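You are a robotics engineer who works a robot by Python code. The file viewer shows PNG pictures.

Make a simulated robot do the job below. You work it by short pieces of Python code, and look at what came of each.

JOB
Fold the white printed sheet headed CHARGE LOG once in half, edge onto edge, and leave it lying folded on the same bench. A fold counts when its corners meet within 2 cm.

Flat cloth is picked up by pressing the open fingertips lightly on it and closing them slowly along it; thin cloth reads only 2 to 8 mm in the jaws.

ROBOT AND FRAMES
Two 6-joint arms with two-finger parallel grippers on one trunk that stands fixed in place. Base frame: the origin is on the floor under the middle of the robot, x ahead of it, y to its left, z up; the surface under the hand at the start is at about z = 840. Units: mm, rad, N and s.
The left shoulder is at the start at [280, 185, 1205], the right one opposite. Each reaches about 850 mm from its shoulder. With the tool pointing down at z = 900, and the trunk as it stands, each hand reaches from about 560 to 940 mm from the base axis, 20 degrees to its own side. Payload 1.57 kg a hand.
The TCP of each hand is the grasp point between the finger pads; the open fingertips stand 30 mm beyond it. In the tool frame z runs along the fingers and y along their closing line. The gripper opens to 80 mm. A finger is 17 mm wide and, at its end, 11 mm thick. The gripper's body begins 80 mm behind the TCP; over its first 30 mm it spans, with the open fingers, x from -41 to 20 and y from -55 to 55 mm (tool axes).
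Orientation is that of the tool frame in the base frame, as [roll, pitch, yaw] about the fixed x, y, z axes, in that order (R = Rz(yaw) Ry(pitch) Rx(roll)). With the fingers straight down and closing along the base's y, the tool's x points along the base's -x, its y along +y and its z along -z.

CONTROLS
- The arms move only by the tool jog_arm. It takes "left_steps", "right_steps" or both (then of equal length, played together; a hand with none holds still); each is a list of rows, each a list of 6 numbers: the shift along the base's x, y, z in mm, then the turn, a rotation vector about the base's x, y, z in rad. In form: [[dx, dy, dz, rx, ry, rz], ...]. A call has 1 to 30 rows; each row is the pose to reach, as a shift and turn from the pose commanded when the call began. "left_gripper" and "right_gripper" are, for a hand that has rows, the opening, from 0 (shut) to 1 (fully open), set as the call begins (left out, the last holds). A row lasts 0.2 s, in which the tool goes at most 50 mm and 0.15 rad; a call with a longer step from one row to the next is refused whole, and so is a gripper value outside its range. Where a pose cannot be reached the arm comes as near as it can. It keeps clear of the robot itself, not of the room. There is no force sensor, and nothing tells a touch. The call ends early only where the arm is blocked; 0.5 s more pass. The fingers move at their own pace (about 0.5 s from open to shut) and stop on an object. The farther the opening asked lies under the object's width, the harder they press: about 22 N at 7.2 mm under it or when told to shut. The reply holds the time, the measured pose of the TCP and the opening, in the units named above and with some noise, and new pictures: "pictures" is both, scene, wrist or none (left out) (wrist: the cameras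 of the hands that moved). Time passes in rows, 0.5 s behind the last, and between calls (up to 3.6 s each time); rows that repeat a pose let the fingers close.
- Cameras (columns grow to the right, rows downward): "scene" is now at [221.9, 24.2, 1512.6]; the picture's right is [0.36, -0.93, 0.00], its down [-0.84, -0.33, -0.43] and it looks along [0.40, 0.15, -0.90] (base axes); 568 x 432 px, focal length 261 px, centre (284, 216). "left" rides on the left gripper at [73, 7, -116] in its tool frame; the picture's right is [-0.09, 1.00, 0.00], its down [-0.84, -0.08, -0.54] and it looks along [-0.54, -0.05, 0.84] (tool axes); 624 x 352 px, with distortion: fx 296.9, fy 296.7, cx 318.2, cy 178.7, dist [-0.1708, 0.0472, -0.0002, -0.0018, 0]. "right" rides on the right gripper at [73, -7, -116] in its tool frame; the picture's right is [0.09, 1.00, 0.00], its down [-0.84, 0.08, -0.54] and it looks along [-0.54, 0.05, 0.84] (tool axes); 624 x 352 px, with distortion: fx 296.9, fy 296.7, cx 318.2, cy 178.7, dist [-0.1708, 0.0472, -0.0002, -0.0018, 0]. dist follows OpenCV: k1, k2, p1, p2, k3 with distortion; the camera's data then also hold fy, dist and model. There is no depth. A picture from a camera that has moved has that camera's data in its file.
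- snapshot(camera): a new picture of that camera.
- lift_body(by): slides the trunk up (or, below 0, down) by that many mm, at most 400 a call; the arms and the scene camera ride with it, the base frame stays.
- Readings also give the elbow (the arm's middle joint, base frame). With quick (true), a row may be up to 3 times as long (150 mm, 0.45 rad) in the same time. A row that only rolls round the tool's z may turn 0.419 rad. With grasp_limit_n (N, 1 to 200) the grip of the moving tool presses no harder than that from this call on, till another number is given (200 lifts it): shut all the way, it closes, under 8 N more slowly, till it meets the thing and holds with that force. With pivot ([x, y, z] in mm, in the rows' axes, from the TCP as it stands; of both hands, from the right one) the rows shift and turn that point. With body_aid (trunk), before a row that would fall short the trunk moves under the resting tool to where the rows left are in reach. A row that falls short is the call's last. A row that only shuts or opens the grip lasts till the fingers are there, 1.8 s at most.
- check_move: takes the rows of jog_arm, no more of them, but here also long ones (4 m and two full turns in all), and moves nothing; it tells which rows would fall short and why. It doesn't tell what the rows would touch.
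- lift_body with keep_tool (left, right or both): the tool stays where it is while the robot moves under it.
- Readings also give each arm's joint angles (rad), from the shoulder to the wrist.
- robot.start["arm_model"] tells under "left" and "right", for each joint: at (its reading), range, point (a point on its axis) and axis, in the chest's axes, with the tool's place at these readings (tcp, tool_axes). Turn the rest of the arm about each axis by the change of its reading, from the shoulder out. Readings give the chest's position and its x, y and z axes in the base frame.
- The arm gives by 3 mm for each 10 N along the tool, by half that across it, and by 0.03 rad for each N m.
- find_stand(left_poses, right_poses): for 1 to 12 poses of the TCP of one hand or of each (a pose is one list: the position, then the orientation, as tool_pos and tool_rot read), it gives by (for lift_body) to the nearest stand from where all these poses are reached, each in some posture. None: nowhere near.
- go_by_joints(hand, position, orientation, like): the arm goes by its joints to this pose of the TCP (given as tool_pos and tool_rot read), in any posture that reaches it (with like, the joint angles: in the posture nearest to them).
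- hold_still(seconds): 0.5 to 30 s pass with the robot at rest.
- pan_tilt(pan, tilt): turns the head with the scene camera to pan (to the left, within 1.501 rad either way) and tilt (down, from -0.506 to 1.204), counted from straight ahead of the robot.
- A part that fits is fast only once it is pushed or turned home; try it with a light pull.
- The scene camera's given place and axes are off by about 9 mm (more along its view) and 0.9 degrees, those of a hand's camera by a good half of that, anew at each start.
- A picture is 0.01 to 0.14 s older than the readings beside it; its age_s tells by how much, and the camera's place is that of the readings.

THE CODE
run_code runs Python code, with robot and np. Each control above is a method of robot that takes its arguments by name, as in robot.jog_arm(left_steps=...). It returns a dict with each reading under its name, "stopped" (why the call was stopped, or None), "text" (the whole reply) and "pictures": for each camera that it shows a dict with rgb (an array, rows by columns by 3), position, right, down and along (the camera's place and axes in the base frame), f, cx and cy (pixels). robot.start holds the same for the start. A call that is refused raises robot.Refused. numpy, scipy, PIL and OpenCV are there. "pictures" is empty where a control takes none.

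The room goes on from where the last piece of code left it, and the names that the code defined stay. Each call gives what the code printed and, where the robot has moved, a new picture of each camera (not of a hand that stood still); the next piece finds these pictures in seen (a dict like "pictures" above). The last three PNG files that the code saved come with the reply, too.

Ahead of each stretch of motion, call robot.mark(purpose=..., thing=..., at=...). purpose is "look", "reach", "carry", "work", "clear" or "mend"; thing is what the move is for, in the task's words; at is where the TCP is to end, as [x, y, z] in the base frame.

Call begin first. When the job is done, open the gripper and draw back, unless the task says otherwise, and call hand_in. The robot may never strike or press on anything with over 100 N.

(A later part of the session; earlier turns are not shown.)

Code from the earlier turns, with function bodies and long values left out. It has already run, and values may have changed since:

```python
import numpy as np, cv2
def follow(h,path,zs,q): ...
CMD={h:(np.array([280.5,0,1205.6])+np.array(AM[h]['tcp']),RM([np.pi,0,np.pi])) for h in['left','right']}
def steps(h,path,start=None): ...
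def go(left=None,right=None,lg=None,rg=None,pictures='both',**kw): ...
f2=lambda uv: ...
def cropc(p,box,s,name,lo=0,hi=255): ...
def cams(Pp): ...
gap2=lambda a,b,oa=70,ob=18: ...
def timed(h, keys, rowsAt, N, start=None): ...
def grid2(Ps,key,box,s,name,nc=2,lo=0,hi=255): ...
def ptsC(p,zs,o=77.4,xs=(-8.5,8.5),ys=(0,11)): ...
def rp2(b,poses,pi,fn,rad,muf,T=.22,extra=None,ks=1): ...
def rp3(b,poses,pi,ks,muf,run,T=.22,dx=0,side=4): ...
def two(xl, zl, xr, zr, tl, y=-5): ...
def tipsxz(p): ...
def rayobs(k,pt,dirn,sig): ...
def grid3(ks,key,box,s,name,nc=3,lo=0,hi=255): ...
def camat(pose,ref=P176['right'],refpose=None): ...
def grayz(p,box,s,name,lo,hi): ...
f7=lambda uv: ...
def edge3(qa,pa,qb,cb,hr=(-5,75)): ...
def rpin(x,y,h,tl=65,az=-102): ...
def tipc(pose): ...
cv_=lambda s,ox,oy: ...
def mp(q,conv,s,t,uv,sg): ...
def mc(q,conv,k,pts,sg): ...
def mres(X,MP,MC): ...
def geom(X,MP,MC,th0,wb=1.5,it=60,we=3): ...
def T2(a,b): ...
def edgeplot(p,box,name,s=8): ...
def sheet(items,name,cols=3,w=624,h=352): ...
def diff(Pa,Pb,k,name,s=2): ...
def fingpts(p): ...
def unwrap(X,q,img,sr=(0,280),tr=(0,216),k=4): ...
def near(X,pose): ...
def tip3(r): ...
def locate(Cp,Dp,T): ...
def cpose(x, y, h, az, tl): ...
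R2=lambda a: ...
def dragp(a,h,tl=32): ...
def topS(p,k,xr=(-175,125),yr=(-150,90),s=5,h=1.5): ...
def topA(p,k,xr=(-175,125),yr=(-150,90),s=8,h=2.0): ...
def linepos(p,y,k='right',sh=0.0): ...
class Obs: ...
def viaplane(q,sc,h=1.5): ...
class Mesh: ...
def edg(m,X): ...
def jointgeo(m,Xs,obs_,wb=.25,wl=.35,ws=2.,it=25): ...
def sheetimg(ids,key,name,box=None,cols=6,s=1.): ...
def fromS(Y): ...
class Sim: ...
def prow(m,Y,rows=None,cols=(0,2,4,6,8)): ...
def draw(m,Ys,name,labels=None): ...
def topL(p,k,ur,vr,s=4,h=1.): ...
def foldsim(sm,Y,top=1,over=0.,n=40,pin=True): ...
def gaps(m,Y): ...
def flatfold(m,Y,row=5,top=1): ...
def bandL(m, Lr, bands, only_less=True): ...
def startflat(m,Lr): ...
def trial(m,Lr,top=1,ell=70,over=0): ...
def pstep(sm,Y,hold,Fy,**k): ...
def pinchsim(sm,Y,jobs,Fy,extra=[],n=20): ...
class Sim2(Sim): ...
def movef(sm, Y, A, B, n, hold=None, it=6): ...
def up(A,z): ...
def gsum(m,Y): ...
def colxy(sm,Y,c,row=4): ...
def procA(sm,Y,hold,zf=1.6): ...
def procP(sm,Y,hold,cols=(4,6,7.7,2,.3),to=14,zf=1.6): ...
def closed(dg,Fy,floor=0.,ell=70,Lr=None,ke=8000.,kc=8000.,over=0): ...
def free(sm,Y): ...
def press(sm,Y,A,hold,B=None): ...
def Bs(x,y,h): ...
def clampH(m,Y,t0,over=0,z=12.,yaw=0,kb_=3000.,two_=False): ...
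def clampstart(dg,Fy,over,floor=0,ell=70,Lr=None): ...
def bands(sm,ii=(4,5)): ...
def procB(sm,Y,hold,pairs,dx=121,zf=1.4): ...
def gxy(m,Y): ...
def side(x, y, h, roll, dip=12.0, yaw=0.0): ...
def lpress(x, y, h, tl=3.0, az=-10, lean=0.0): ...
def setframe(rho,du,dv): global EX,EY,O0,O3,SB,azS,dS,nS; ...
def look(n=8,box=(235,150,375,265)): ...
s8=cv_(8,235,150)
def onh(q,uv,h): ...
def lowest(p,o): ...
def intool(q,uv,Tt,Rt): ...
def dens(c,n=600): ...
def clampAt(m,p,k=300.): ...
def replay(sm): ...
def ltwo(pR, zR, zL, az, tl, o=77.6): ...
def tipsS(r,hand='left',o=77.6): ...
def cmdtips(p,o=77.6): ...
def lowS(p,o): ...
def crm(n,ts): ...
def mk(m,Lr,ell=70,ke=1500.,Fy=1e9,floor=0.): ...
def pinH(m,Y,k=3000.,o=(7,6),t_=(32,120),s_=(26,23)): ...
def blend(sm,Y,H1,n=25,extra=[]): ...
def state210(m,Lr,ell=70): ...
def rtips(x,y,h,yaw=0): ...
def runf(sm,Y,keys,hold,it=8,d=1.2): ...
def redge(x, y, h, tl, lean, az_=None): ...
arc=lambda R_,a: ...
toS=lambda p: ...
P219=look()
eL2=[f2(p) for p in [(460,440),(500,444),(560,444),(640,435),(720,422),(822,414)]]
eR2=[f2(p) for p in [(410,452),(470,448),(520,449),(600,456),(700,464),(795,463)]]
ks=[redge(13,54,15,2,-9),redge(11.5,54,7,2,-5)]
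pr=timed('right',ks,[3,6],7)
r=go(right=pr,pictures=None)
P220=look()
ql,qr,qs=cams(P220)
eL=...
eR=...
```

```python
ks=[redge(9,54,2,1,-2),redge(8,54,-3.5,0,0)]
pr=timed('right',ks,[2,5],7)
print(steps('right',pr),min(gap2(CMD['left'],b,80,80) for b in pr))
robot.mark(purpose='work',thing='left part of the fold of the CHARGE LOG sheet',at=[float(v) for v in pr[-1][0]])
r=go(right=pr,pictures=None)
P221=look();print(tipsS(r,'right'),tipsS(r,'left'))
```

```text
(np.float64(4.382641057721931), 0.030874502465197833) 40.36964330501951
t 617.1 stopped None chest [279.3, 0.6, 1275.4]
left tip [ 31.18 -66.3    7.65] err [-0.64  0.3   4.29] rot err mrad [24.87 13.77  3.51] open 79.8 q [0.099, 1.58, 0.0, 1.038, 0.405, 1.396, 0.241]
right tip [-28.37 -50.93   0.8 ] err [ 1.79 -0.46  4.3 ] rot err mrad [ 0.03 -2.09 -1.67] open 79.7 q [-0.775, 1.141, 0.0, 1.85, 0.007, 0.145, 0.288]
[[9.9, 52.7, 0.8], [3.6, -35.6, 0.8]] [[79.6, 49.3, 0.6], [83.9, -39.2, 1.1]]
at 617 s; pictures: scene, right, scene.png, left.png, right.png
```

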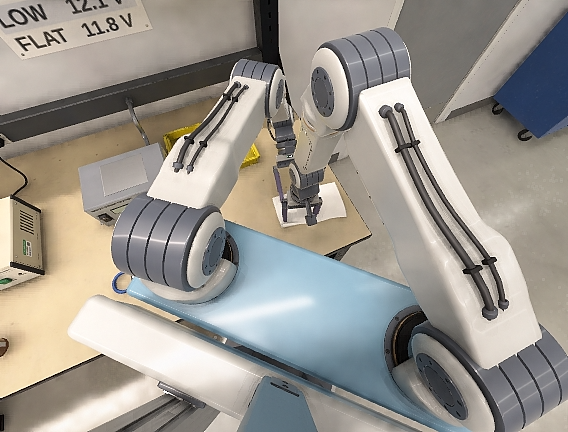

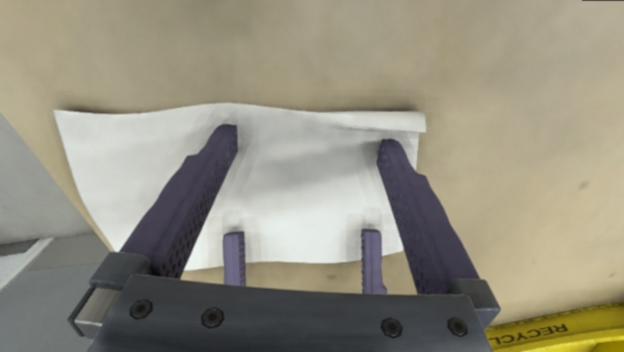

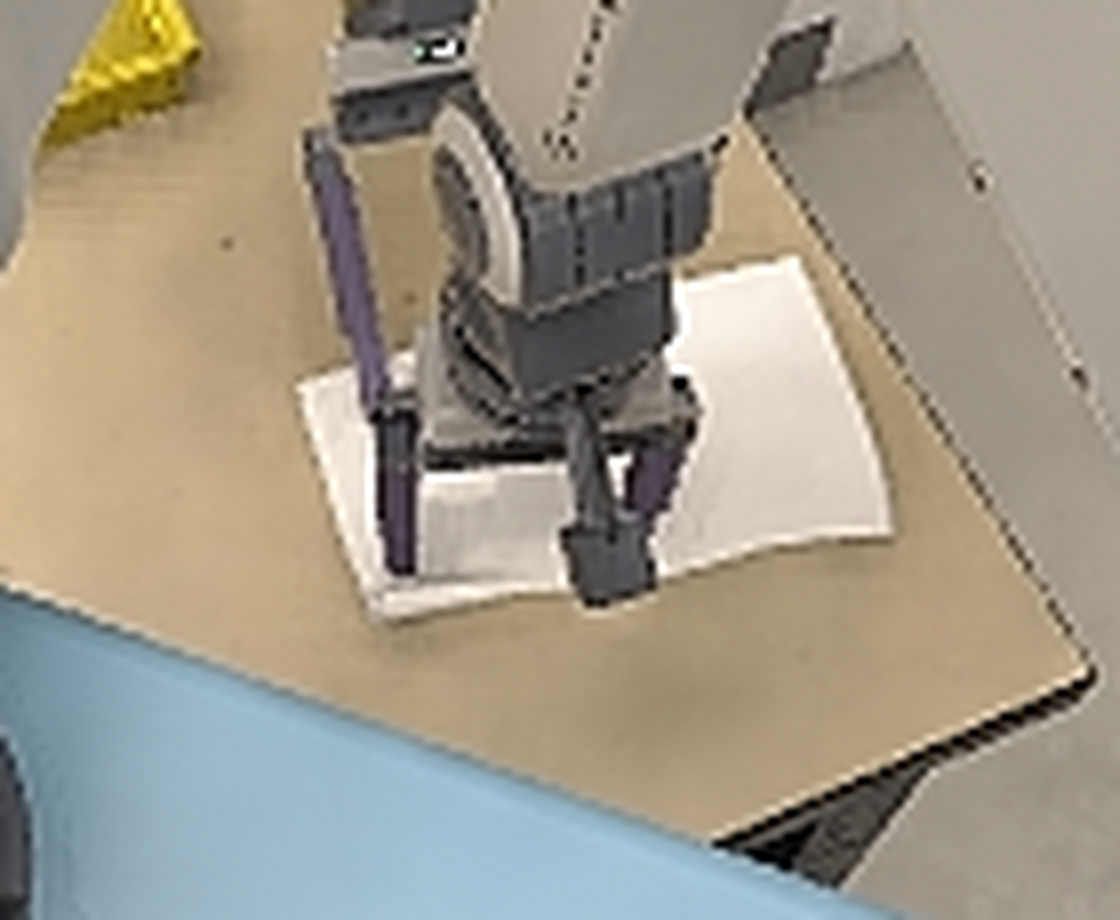

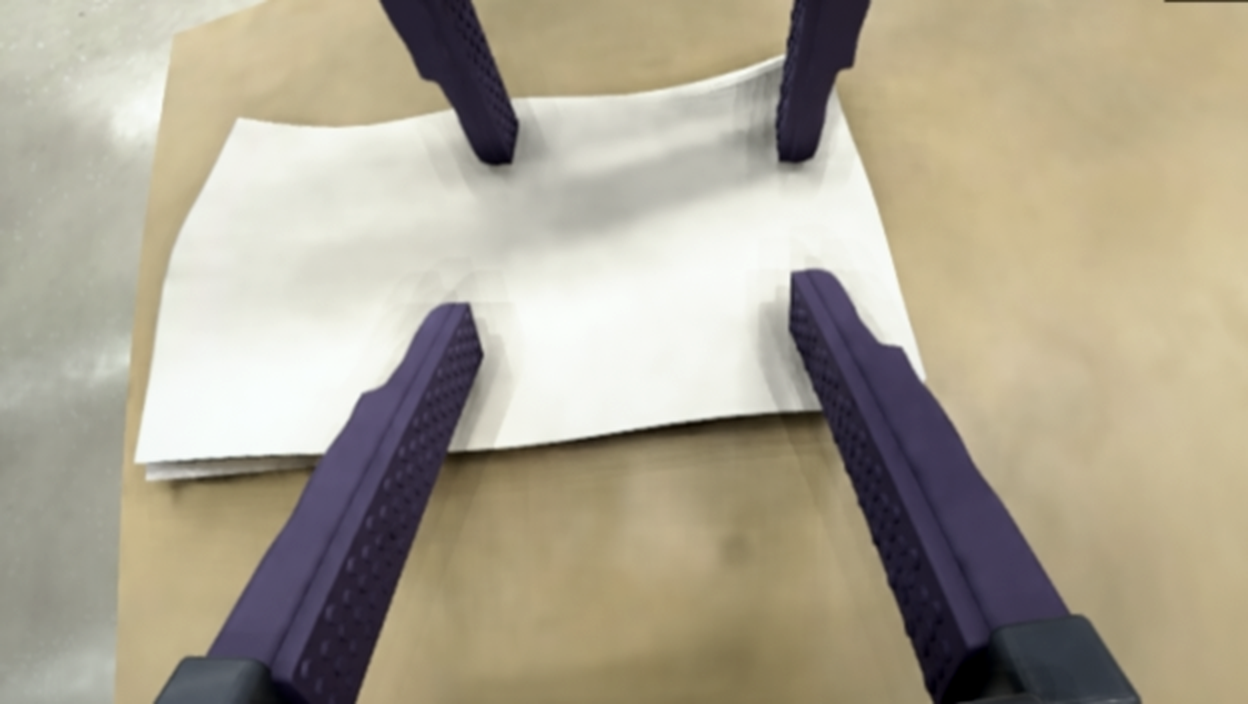

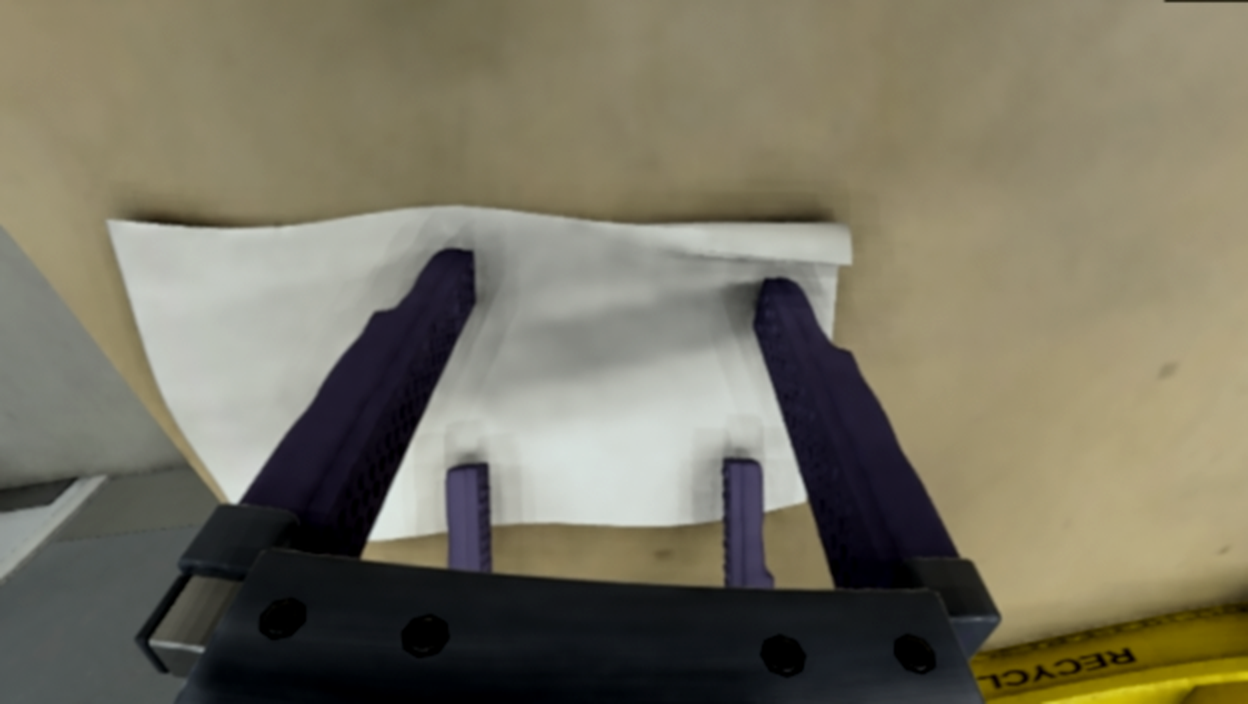

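```python
ql,qr,qs=cams(P221)
cropc(P221['right'],(300,90,440,180),8,'r.png',90,225)
cropc(P221['left'],(300,10,450,110),7,'l.png',100,255)
for p in [(850,226),(851,264),(836,266),(700,257),(700,224),(620,221),(460,206),(300,226),(108,219)]: print(p,[np.round(onh(qr,f2(p),h)).tolist() for h in (2,10,20,30)])
eL=[f2(p) for p in [(238,118),(290,125),(340,127),(400,120),(450,110),(520,97),(580,96),(640,92),(700,82),(750,68),(783,56)]]
eR=[f2(p) for p in [(108,219),(180,226),(250,228),(320,222),(400,210),(460,206),(540,213),(620,221),(700,224),(780,223),(848,226)]]
eR2=[f2(p) for p in [(660,252),(700,257),(780,261),(851,264)]]
for p,o,o2 in zip(eL,edge3(ql,eL,qr,dens(eR),hr=(-5,80)),edge3(ql,eL,qr,dens(eR2),hr=(-5,80))): print('L',np.round(p),o,o2)
print('right nose',T2((ql,eL[0]),(qr,eR[0])))
print('C',T2((ql,f2((135,462))),(qs,s8((795,255)))),'B',[np.round(onh(ql,f2((146,480)),h)).tolist() for h in (1,10,20)])
print('D',onh(qs,s8((297,385)),4))
```

```text
(850, 226) [[-6.0, 71.0, 2.0], [-9.0, 68.0, 10.0], [-13.0, 64.0, 20.0], [-16.0, 60.0, 30.0]]
(851, 264) [[5.0, 73.0, 2.0], [2.0, 70.0, 10.0], [-3.0, 66.0, 20.0], [-7.0, 62.0, 30.0]]
(836, 266) [[6.0, 69.0, 2.0], [2.0, 66.0, 10.0], [-2.0, 62.0, 20.0], [-6.0, 58.0, 30.0]]
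(700, 257) [[5.0, 30.0, 2.0], [1.0, 29.0, 10.0], [-3.0, 28.0, 20.0], [-7.0, 26.0, 30.0]]
(700, 224) [[-5.0, 29.0, 2.0], [-8.0, 28.0, 10.0], [-12.0, 27.0, 20.0], [-15.0, 26.0, 30.0]]
(620, 221) [[-5.0, 8.0, 2.0], [-8.0, 8.0, 10.0], [-12.0, 8.0, 20.0], [-15.0, 8.0, 30.0]]
(460, 206) [[-9.0, -35.0, 2.0], [-12.0, -32.0, 10.0], [-15.0, -30.0, 20.0], [-18.0, -26.0, 30.0]]
(300, 226) [[-4.0, -82.0, 2.0], [-6.0, -77.0, 10.0], [-10.0, -71.0, 20.0], [-14.0, -65.0, 30.0]]
(108, 219) [[-7.0, -144.0, 2.0], [-10.0, -136.0, 10.0], [-13.0, -125.0, 20.0], [-17.0, -115.0, 30.0]]
L [119.  59.] [[-9.2, -136.5, 8.8]] []
L [145.  62.] [[-5.4, -116.0, 5.1]] []
L [170.  63.] [[-3.5, -97.0, 2.4]] []
L [200.  60.] [[-4.4, -75.0, 0.8]] []
L [225.  55.] [[-6.6, -57.2, 0.3]] []
L [260.  48.] [[-8.1, -32.4, 1.1]] []
L [290.  48.] [[-6.5, -12.1, 0.6]] []
L [320.  46.] [[-5.0, 7.8, 1.6]] []
L [350.  41.] [[-5.5, 27.3, 3.8]] [[0.9, 26.9, 10.1]]
L [375.  34.] [[-7.5, 43.3, 6.7]] [[-0.0, 42.1, 13.9]]
L [391.  28.] [[-8.9, 53.7, 9.9]] [[-1.4, 51.9, 16.8]]
right nose ([-9.4, -136.7, 8.7], 0.1)
C ([116.1, -130.0, 17.0], 0.4) B [[118.0, -142.0, 1.0], [120.0, -132.0, 10.0], [121.0, -121.0, 20.0]]
D [99.8 80.4  4. ]
at 617 s; pictures: r.png, l.png
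```

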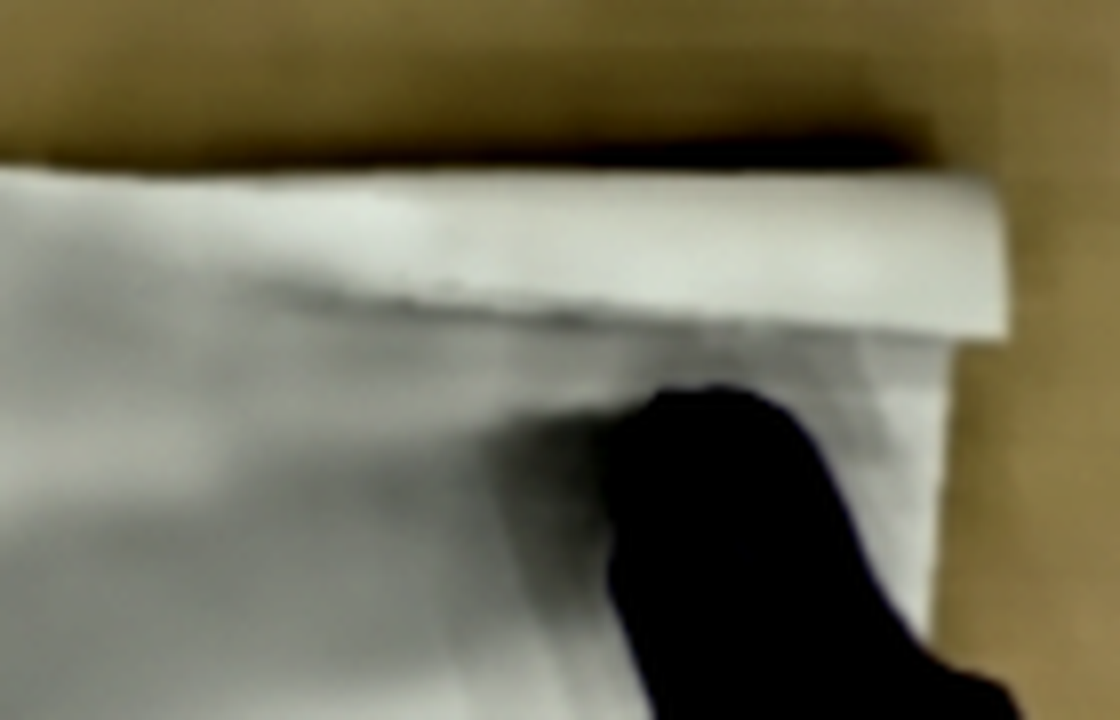

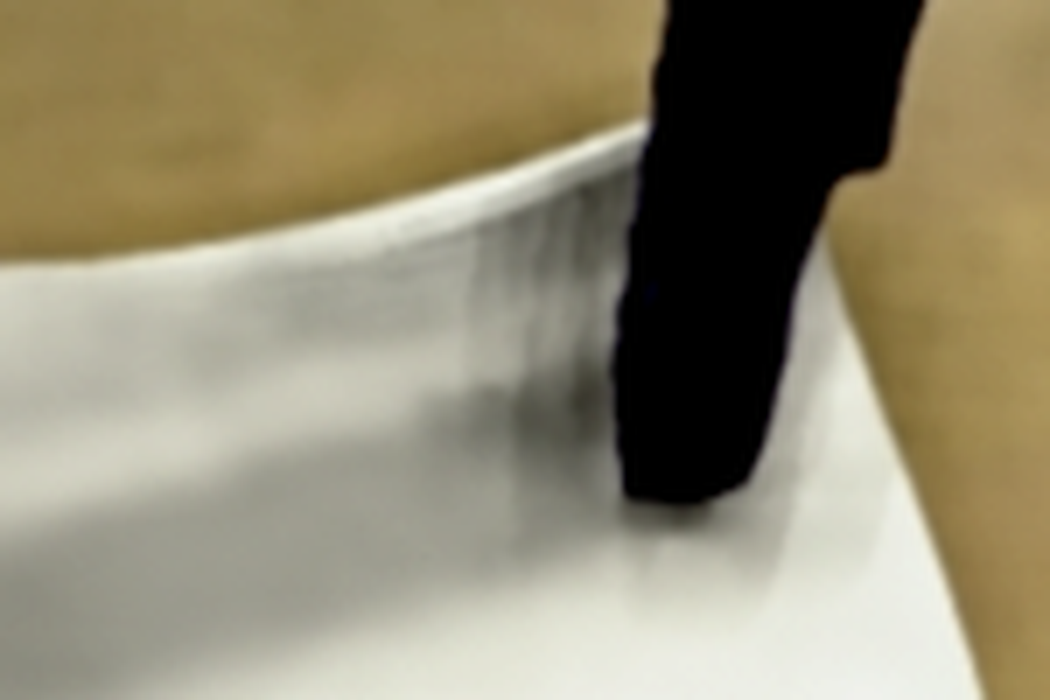

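```python
ks=[redge(7,55,13,0,0,-14),redge(-5,55,19,1,0,-12),redge(-15,55,16,2,0,-10),redge(-20,54,8,2,0,-8.5),redge(-21,54,-3,2,0,-8)]
pr=timed('right',ks,[2,5,8,11,15],17)
print(steps('right',pr),min(gap2(CMD['left'],b,80,80) for b in pr))
fq=follow('right',pr,1275.4,np.array(r['right_joint angles']))
for (q,e),p in list(zip(fq,pr))[::2]: print(np.round(q,2),np.round(e,2),toS(p[0]+p[1]@np.array([8.5,45.5,30])),toS(p[0]+p[1]@np.array([8.5,-45.5,30])))
robot.mark(purpose='work',thing='left end of the fold of the CHARGE LOG sheet',at=[float(v) for v in pr[-1][0]])
r=go(right=pr,pictures=None)
P222=look();print(tipsS(r,'right'),tipsS(r,'left'))
```

```text
(np.float64(10.164113789742947), 0.014496014735645825) 42.91081579377232
[-0.78  1.13  0.    1.86  0.    0.15  0.28] 0.0 [ 7.7 54.8  6.6] [  2.7 -36.1   6.6]
[-0.78  1.1   0.    1.89  0.    0.16  0.26] 0.0 [ 4.3 55.  16. ] [  1.6 -35.9  16. ]
[-0.79  1.09  0.    1.91  0.03  0.16  0.22] 0.0 [-5. 55. 19.] [ -5.6 -36.   19. ]
[-0.79  1.09  0.    1.91  0.04  0.17  0.18] 0.0 [-12.3  55.1  17.5] [-10.7 -35.9  17.5]
[-0.79  1.1   0.    1.92  0.04  0.16  0.16] 0.0 [-17.2  54.6  13.9] [-13.7 -36.3  13.9]
[-0.79  1.11  0.    1.92  0.04  0.14  0.14] 0.0 [-20.  54.   8.] [-15.1 -36.9   8. ]
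[-0.79  1.13  0.    1.91  0.05  0.14  0.13] 0.0 [-20.7  54.    2.5] [-15.2 -36.8   2.5]
[-0.79  1.15  0.    1.9   0.05  0.13  0.13] 0.0 [-21.  54.  -3.] [-15.3 -36.8  -3. ]
[-0.79  1.15  0.    1.9   0.05  0.13  0.13] 0.0 [-21.  54.  -3.] [-15.3 -36.8  -3. ]
t 620.5 stopped None chest [279.2, 0.4, 1275.5]
left tip [ 31.15 -66.16   7.5 ] err [-0.71  0.37  4.19] rot err mrad [24.57 11.76  0.53] open 79.9 q [0.098, 1.581, 0.0, 1.037, 0.401, 1.398, 0.241]
right tip [-54.16 -43.73   1.91] err [-1.74  1.19  5.21] rot err mrad [-5.09 -3.23 -1.16] open 79.9 q [-0.794, 1.131, 0.0, 1.913, 0.01, 0.129, 0.171]
[[-5.7, 54.5, 1.4], [-0.3, -33.9, 1.8]] [[79.7, 49.4, 0.5], [83.8, -39.1, 1.0]]
at 621 s; pictures: scene, right, scene.png, left.png, right.png
```

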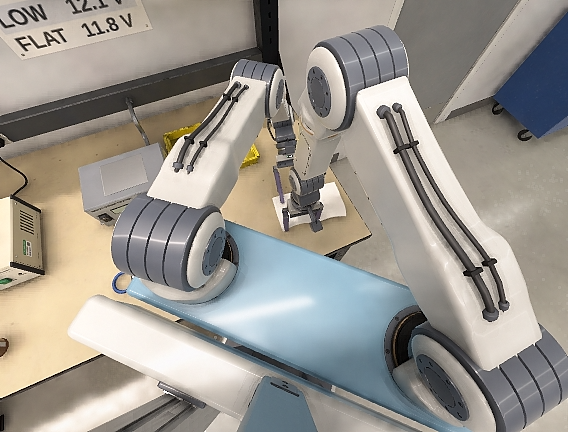

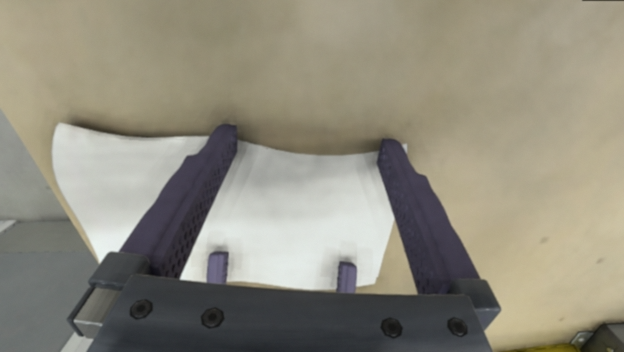

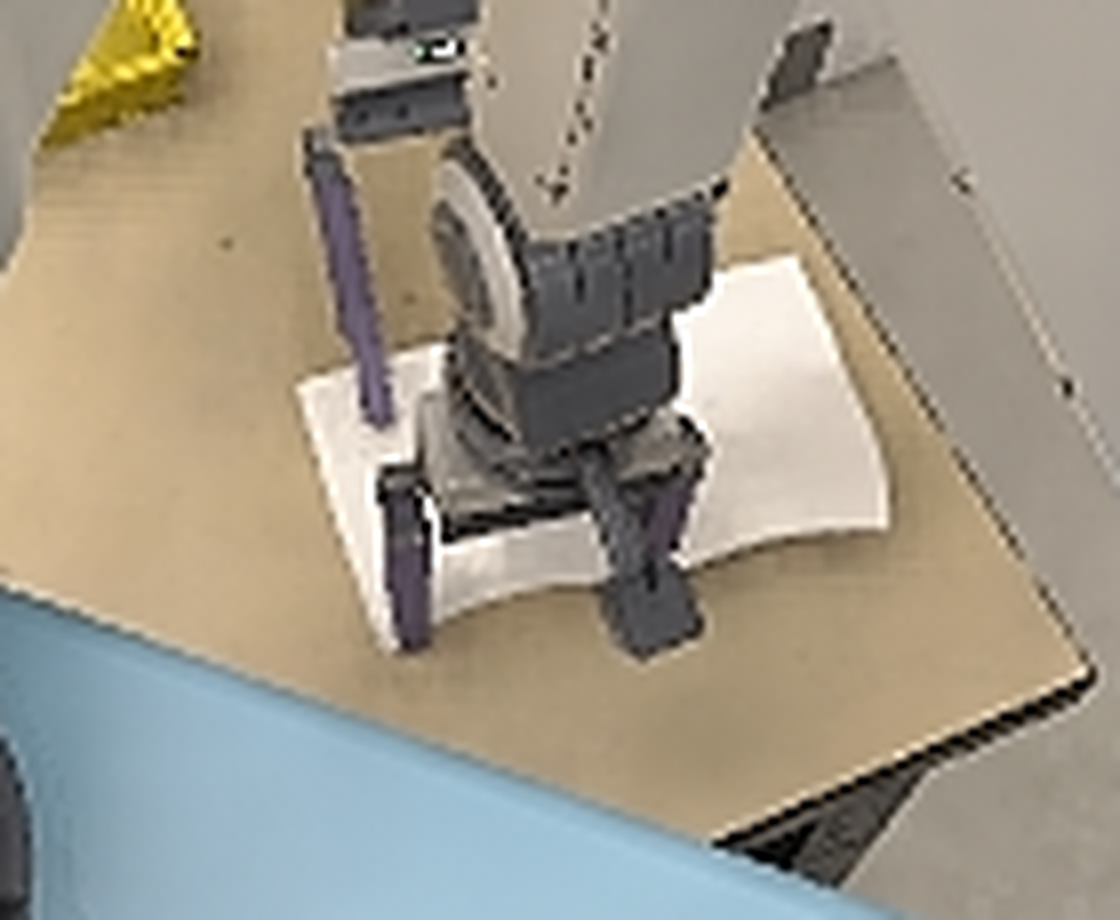

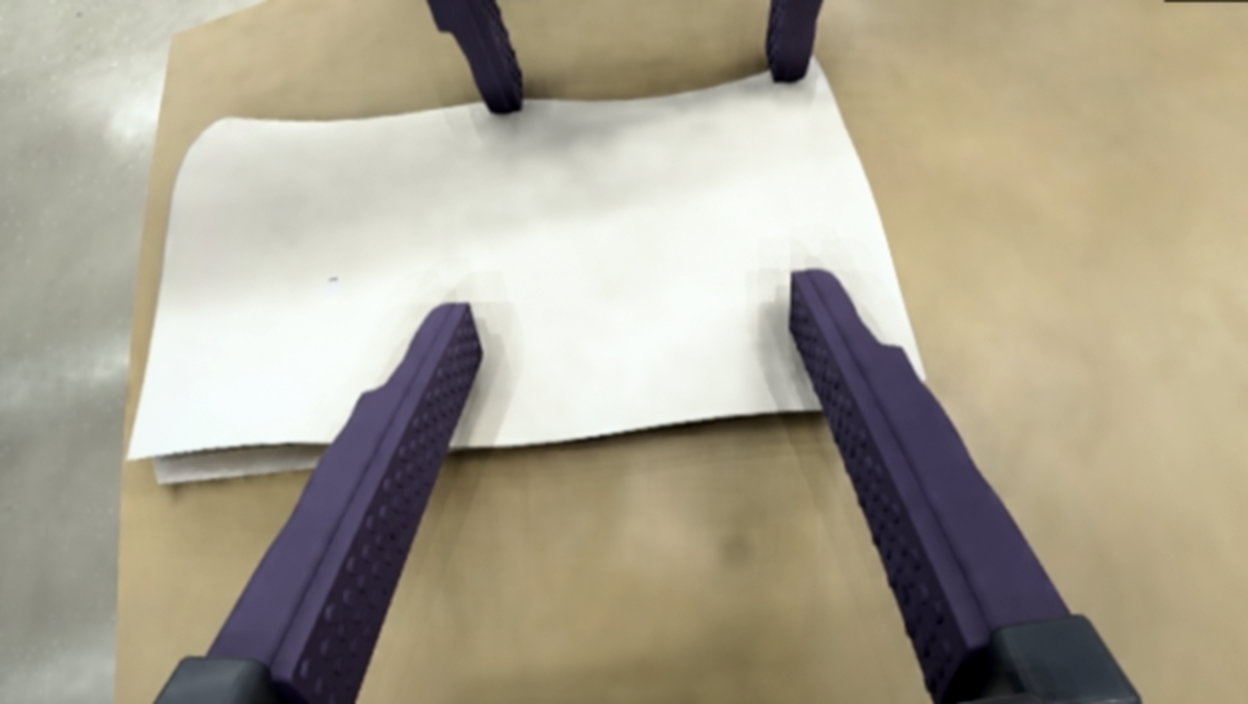

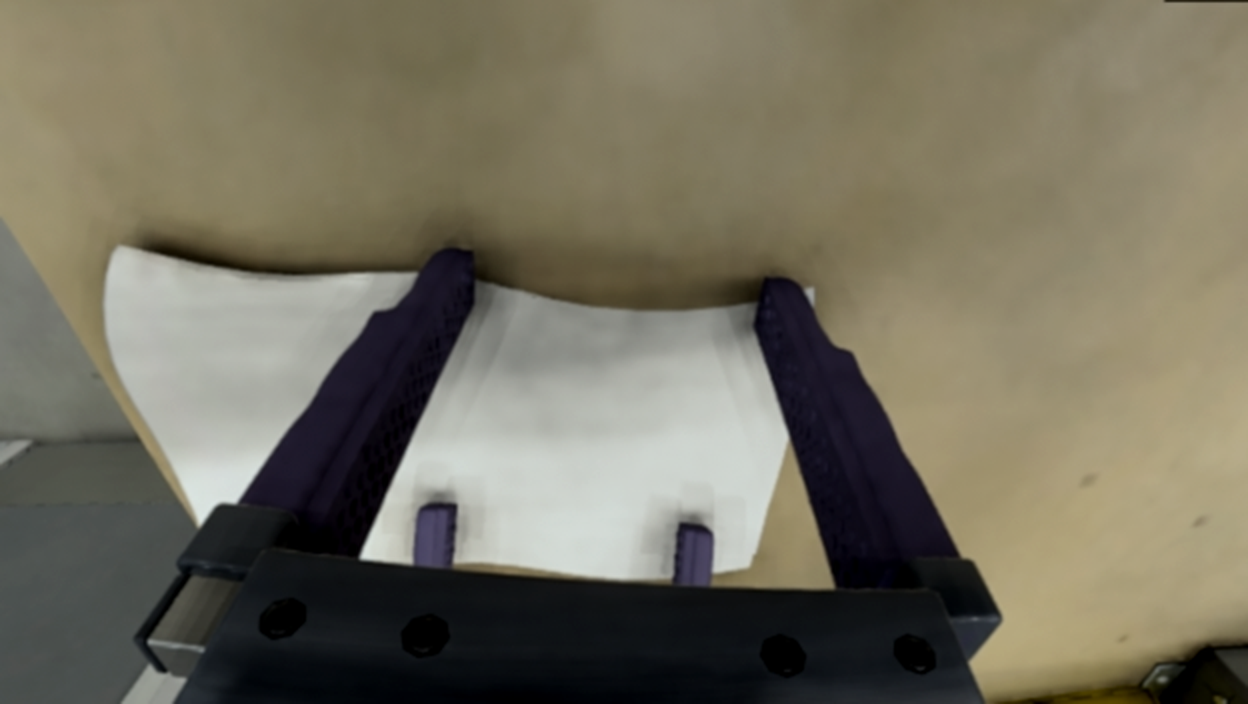

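```python
ks=[redge(-19,52,18,2,0,-8.5),redge(-14,38,30,2,0,-9.5),redge(-10,22,28,2,0,-10.5)]
pr=timed('right',ks,[3,5,7],8)
print(steps('right',pr),min(gap2(CMD['left'],b,80,80) for b in pr))
robot.mark(purpose='reach',thing='next stretch of the fold of the CHARGE LOG sheet',at=[float(v) for v in pr[-1][0]])
r=go(right=pr,pictures=None)
P223=look();print(tipsS(r,'right'),tipsS(r,'left'))
```

```text
(np.float64(9.985127406824942), 0.009779862187899432) 65.87358481066526
t 622.4 stopped None chest [279.6, 0.4, 1275.2]
left tip [ 31.18 -66.25   7.55] err [-0.64  0.3   4.19] rot err mrad [25.48 13.65  1.71] open 79.9 q [0.098, 1.58, 0.0, 1.038, 0.403, 1.398, 0.241]
right tip [-51.33 -77.77  27.72] err [-1.19  0.48  0.01] rot err mrad [ 4.35 -1.73 -0.84] open 79.9 q [-0.695, 1.052, 0.0, 1.948, 0.059, 0.175, 0.068]
[[5.8, 21.5, 27.6], [7.4, -67.1, 27.2]] [[79.6, 49.4, 0.5], [83.8, -39.1, 1.0]]
at 622 s; pictures: scene, right, scene.png, left.png, right.png
```

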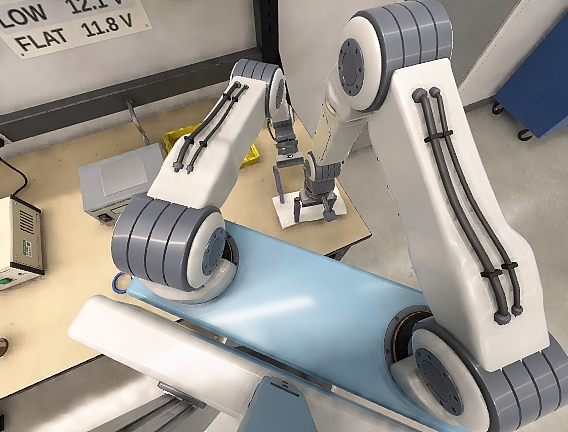

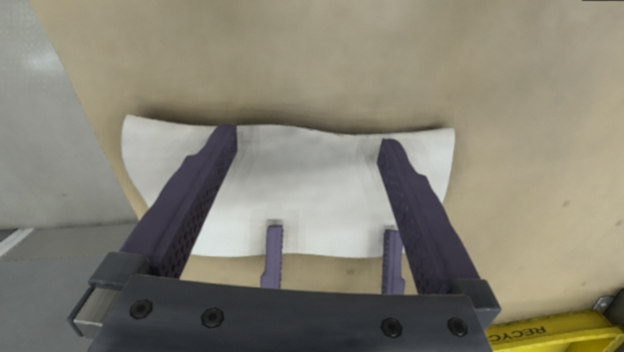

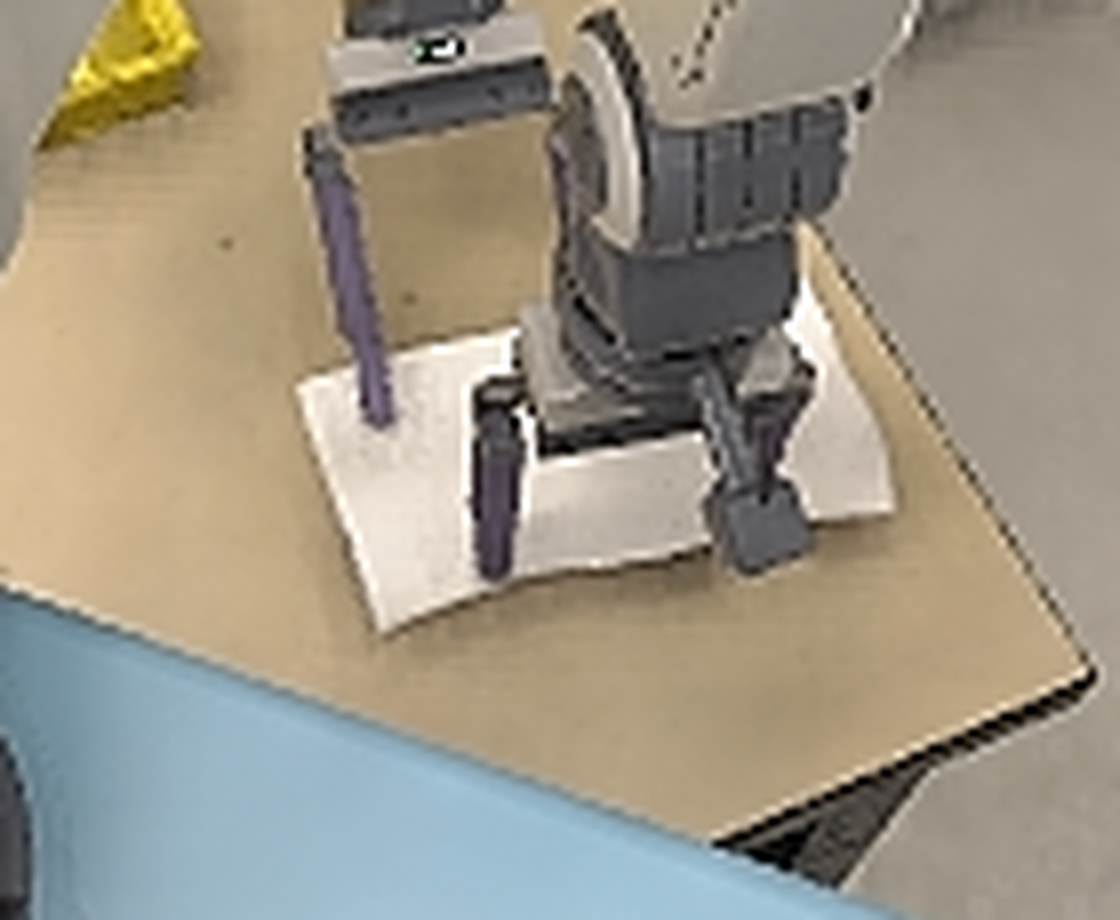

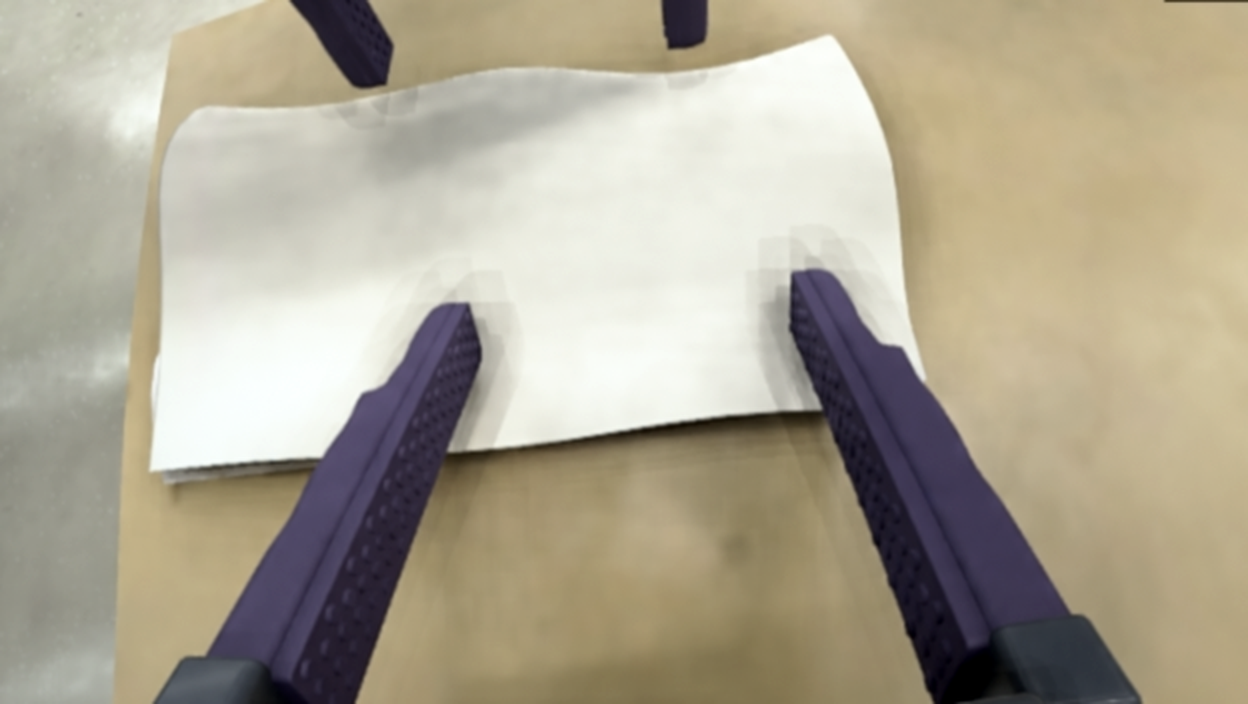

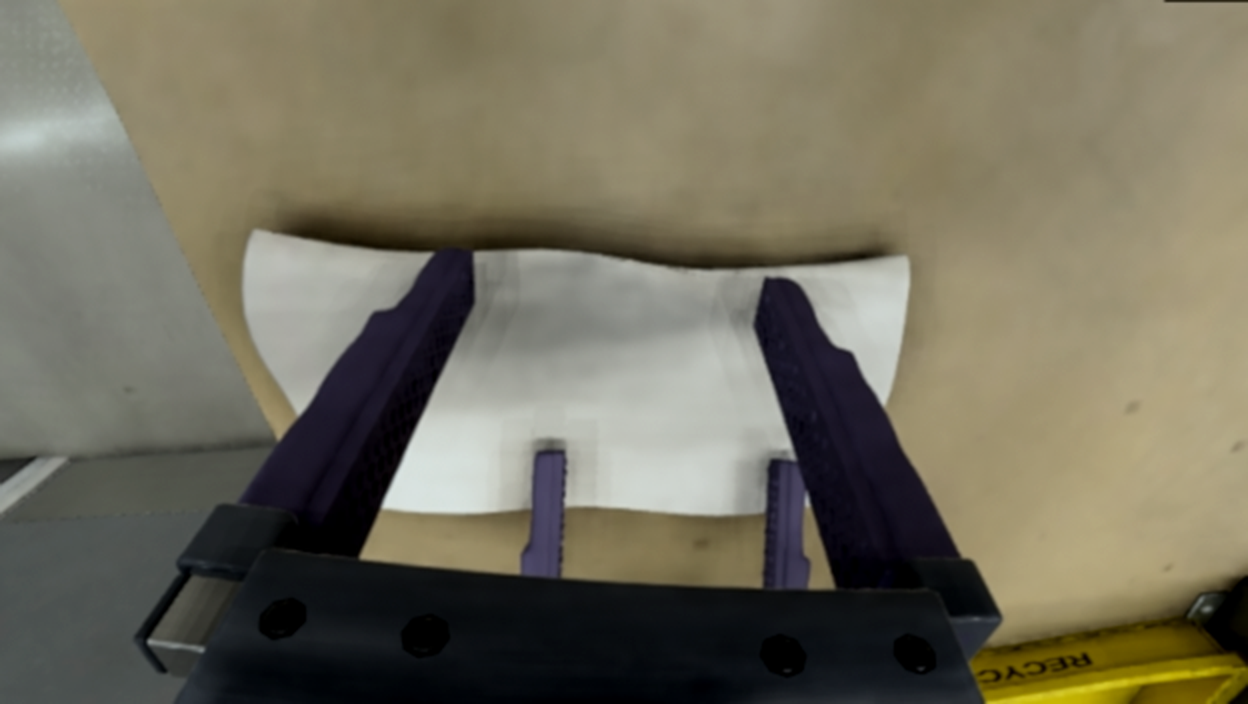

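```python
ql,qr,qs=cams(P223)
eL=[f2(p) for p in [(185,120),(208,106),(270,108),(330,103),(420,85),(470,73),(530,67),(600,71),(660,74),(720,66),(780,50),(830,35)]]
eR=[f2(p) for p in [(243,290),(246,255),(255,229),(330,242),(400,251),(480,251),(545,248),(620,257),(700,269),(760,268),(840,262),(907,256),(908,290),(900,350),(886,404)]]
for p,o in zip(eL,edge3(ql,eL,qr,dens(eR),hr=(-5,80))): print('L',np.round(p),o)
print('left nose',T2((ql,f2((831,35))),(qr,f2((907,256)))))
eL2=[f2(p) for p in [(831,35),(850,62),(872,105),(890,155),(898,210),(903,270),(912,330)]]
for p,o in zip(eL2,edge3(ql,eL2,qr,dens(eR[-4:]),hr=(-5,80))): print('left edge',np.round(p),o)
eL3=[f2(p) for p in [(208,106),(185,120),(168,150),(160,200),(161,280),(159,350)]]
eR3=[f2(p) for p in [(255,229),(246,255),(243,290),(248,330),(265,370),(297,415)]]
for p,o in zip(eL3,edge3(ql,eL3,qr,dens(eR3),hr=(-5,80))): print('right edge',np.round(p),o)
print('C',[np.round(onh(ql,f2((150,471)),h)).tolist() for h in (5,10,15)],'B',onh(ql,f2((167,484)),1))
```

```text
L [92. 60.] [[7.6, -136.7, 27.4]]
L [104.  53.] [[-2.3, -135.1, 22.6]]
L [135.  54.] [[-1.6, -113.8, 17.8]]
L [165.  51.] [[0.1, -91.0, 17.3]]
L [210.  42.] [[-2.8, -60.3, 16.5]]
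L [235.  36.] [[-4.7, -43.7, 17.0]]
L [265.  33.] [[-4.2, -24.4, 17.0]]
L [300.  35.] [[-2.4, -3.1, 14.4]]
L [330.  37.] [[-3.0, 15.1, 10.7]]
L [360.  33.] [[-5.9, 33.9, 9.6]]
L [390.  25.] [[-10.6, 53.1, 10.7]]
L [415.  17.] [[9.0, 61.5, 33.2]]
left nose ([-13.9, 67.5, 12.0], 2.3)
left edge [415.  17.] [[8.8, 61.9, 33.0]]
left edge [425.  31.] []
left edge [436.  52.] []
left edge [445.  77.] []
left edge [449. 105.] []
left edge [451. 135.] []
left edge [456. 165.] []
right edge [104.  53.] [[-2.3, -135.1, 22.6]]
right edge [92. 60.] [[7.3, -137.0, 27.1]]
right edge [84. 75.] [[19.5, -138.8, 27.7]]
right edge [ 80. 100.] [[31.7, -145.6, 19.2]]
right edge [ 80. 140.] [[48.5, -160.3, -2.3]]
right edge [ 79. 175.] [[74.3, -154.3, -3.9]]
C [[116.0, -136.0, 5.0], [117.0, -131.0, 10.0], [118.0, -125.0, 15.0]] B [ 119.2 -133.2    1. ]
at 622 s; pictures: none, as the robot has not moved
```

```python
ks=[redge(-8,22,14,2,0,-10.5),redge(-9,22,-3,2,0,-10.5)]
pr=timed('right',ks,[2,7],9)
print(steps('right',pr))
robot.mark(purpose='work',thing='fold of the CHARGE LOG sheet',at=[float(v) for v in pr[-1][0]])
r=go(right=pr,pictures=None)
P224=look();print(tipsS(r,'right'),tipsS(r,'left'))
```

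```text
(np.float64(7.91687817073305), 1.0233859483836291e-16)
t 624.2 stopped None chest [279.2, 0.4, 1275.5]
left tip [ 31.32 -66.28   7.47] err [-0.56  0.23  4.19] rot err mrad [25.   10.66 -0.25] open 79.9 q [0.098, 1.58, 0.0, 1.038, 0.403, 1.396, 0.241]
right tip [-50.68 -78.29   1.92] err [-1.65 -0.08  5.21] rot err mrad [12.67 -6.28  5.87] open 79.9 q [-0.689, 1.131, 0.0, 1.902, 0.117, 0.14, -0.002]
[[6.2, 21.2, 2.3], [8.5, -67.4, 1.0]] [[79.9, 49.4, 0.5], [83.9, -39.1, 0.9]]
at 624 s; pictures: scene, right, scene.png, left.png, right.png
```

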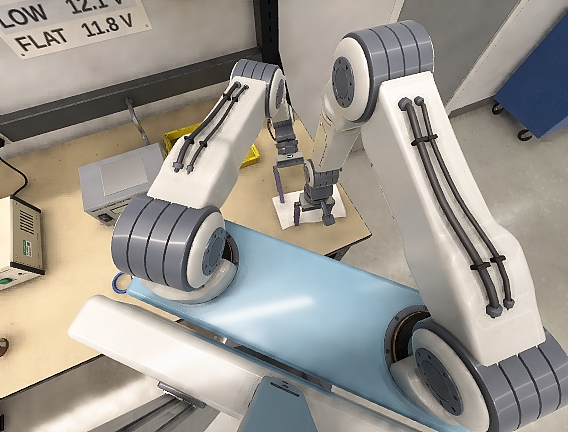

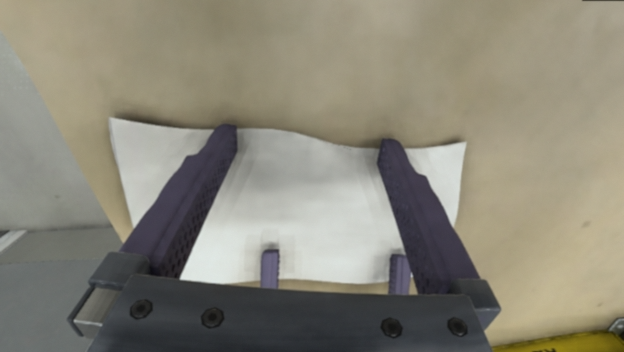

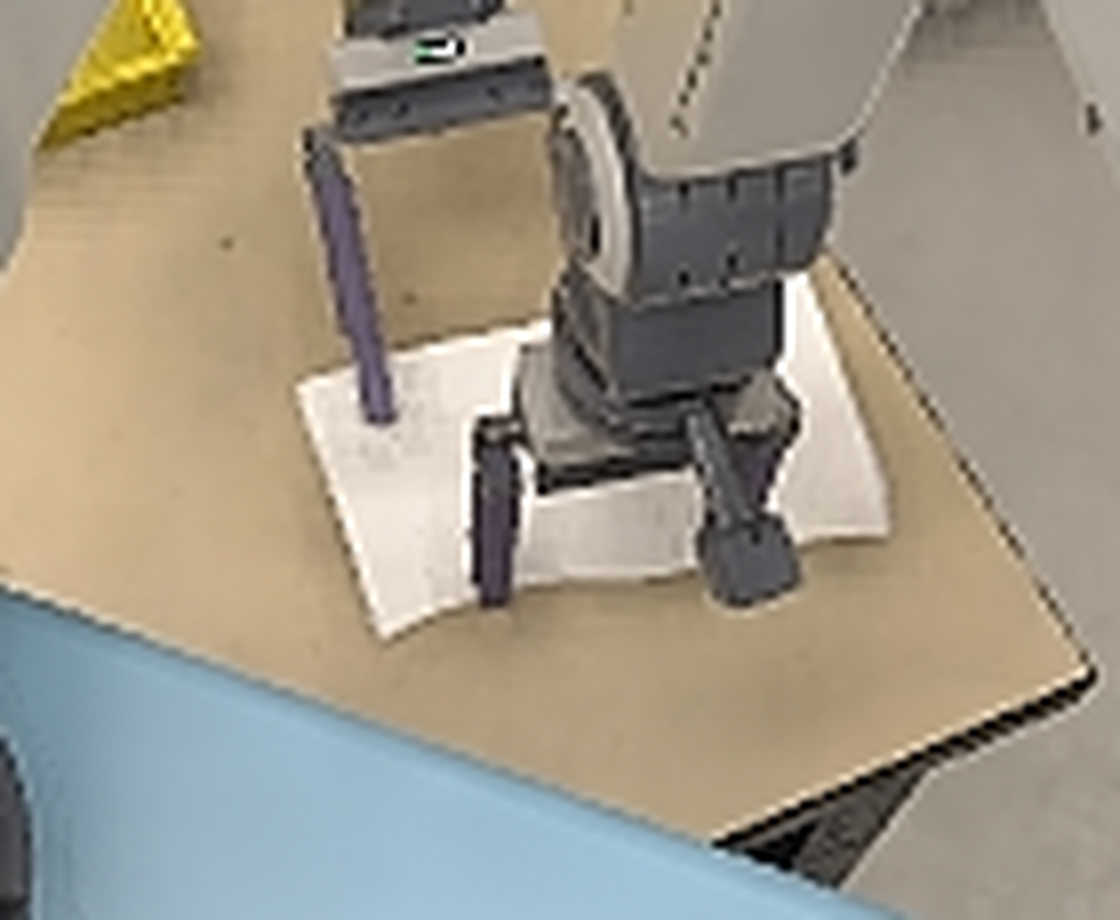

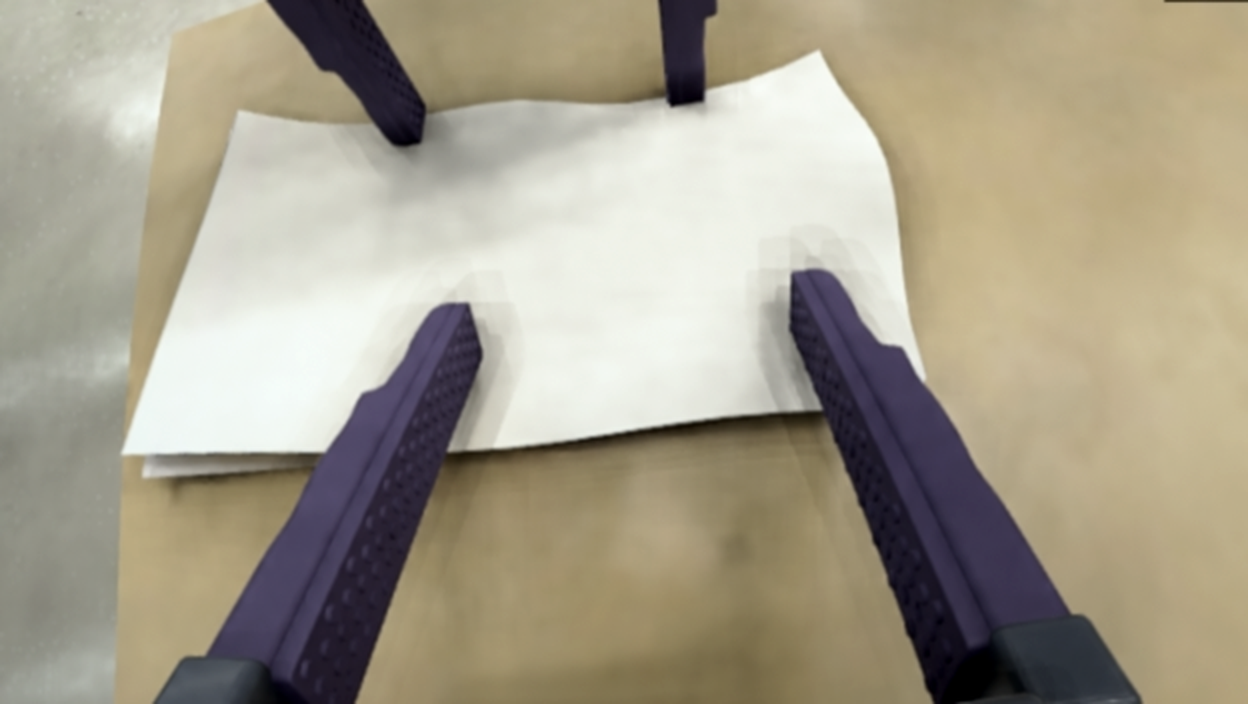

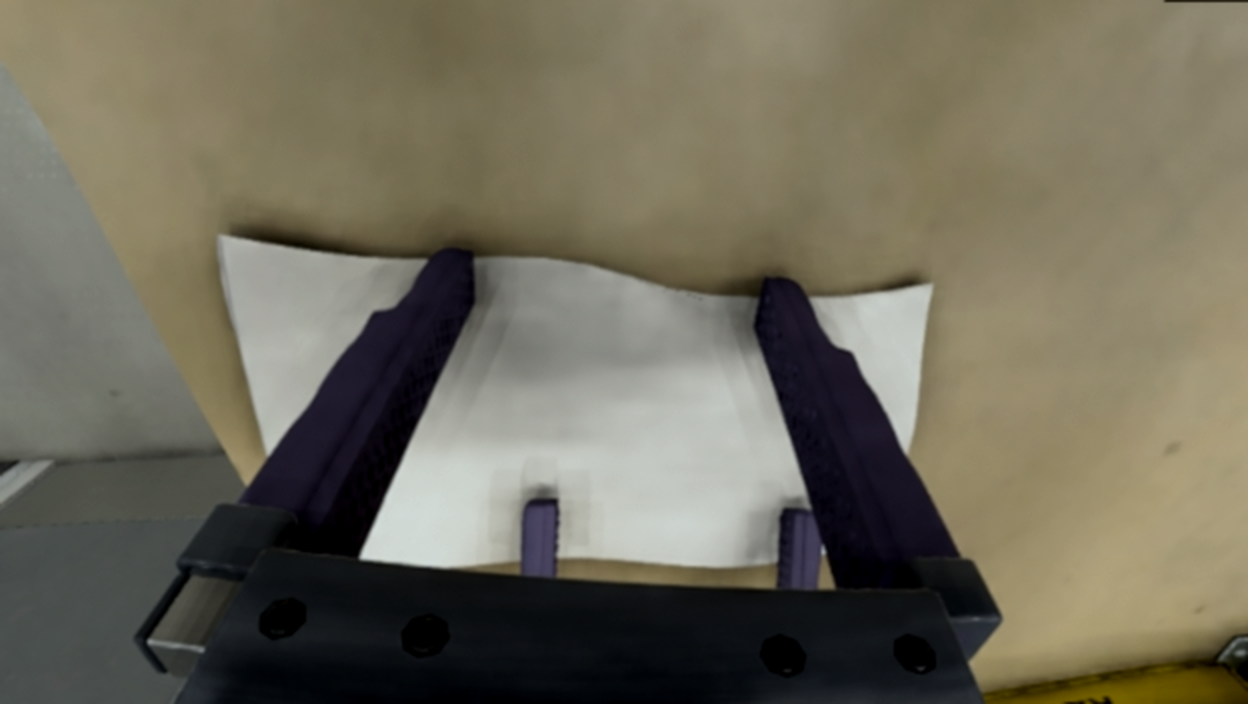

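```python
ks=[redge(-8,20,20,2,0,-10.5),redge(-4,5,28,3,0,-11),redge(-2,-7,18,4,0,-11.5),redge(-3,-7,-3,4,0,-11.5)]
pr=timed('right',ks,[3,5,7,12],14)
print(steps('right',pr),min(gap2(CMD['left'],b,80,80) for b in pr))
robot.mark(purpose='work',thing='fold of the CHARGE LOG sheet',at=[float(v) for v in pr[-1][0]])
r=go(right=pr,pictures=None)
P225=look();print(tipsS(r,'right'),tipsS(r,'left'))
```

```text
(np.float64(9.551992239625418), 0.012195757486852168) 60.96862550017217
t 627.3 stopped None chest [279.1, 0.4, 1275.6]
left tip [ 31.31 -66.3    7.57] err [-0.56  0.23  4.29] rot err mrad [24.4  10.77  0.54] open 80.0 q [0.098, 1.581, 0.0, 1.037, 0.403, 1.396, 0.241]
right tip [ -48.99 -109.61    0.27] err [ 0.87 -1.5   3.87] rot err mrad [ 2.76 -4.45  3.53] open 79.9 q [-0.616, 1.143, 0.0, 1.85, 0.04, 0.216, 0.021]
[[15.1, -9.3, -0.1], [15.5, -97.9, -0.4]] [[79.9, 49.3, 0.5], [83.9, -39.2, 1.1]]
at 627 s; pictures: scene, right, scene.png, left.png, right.png
```

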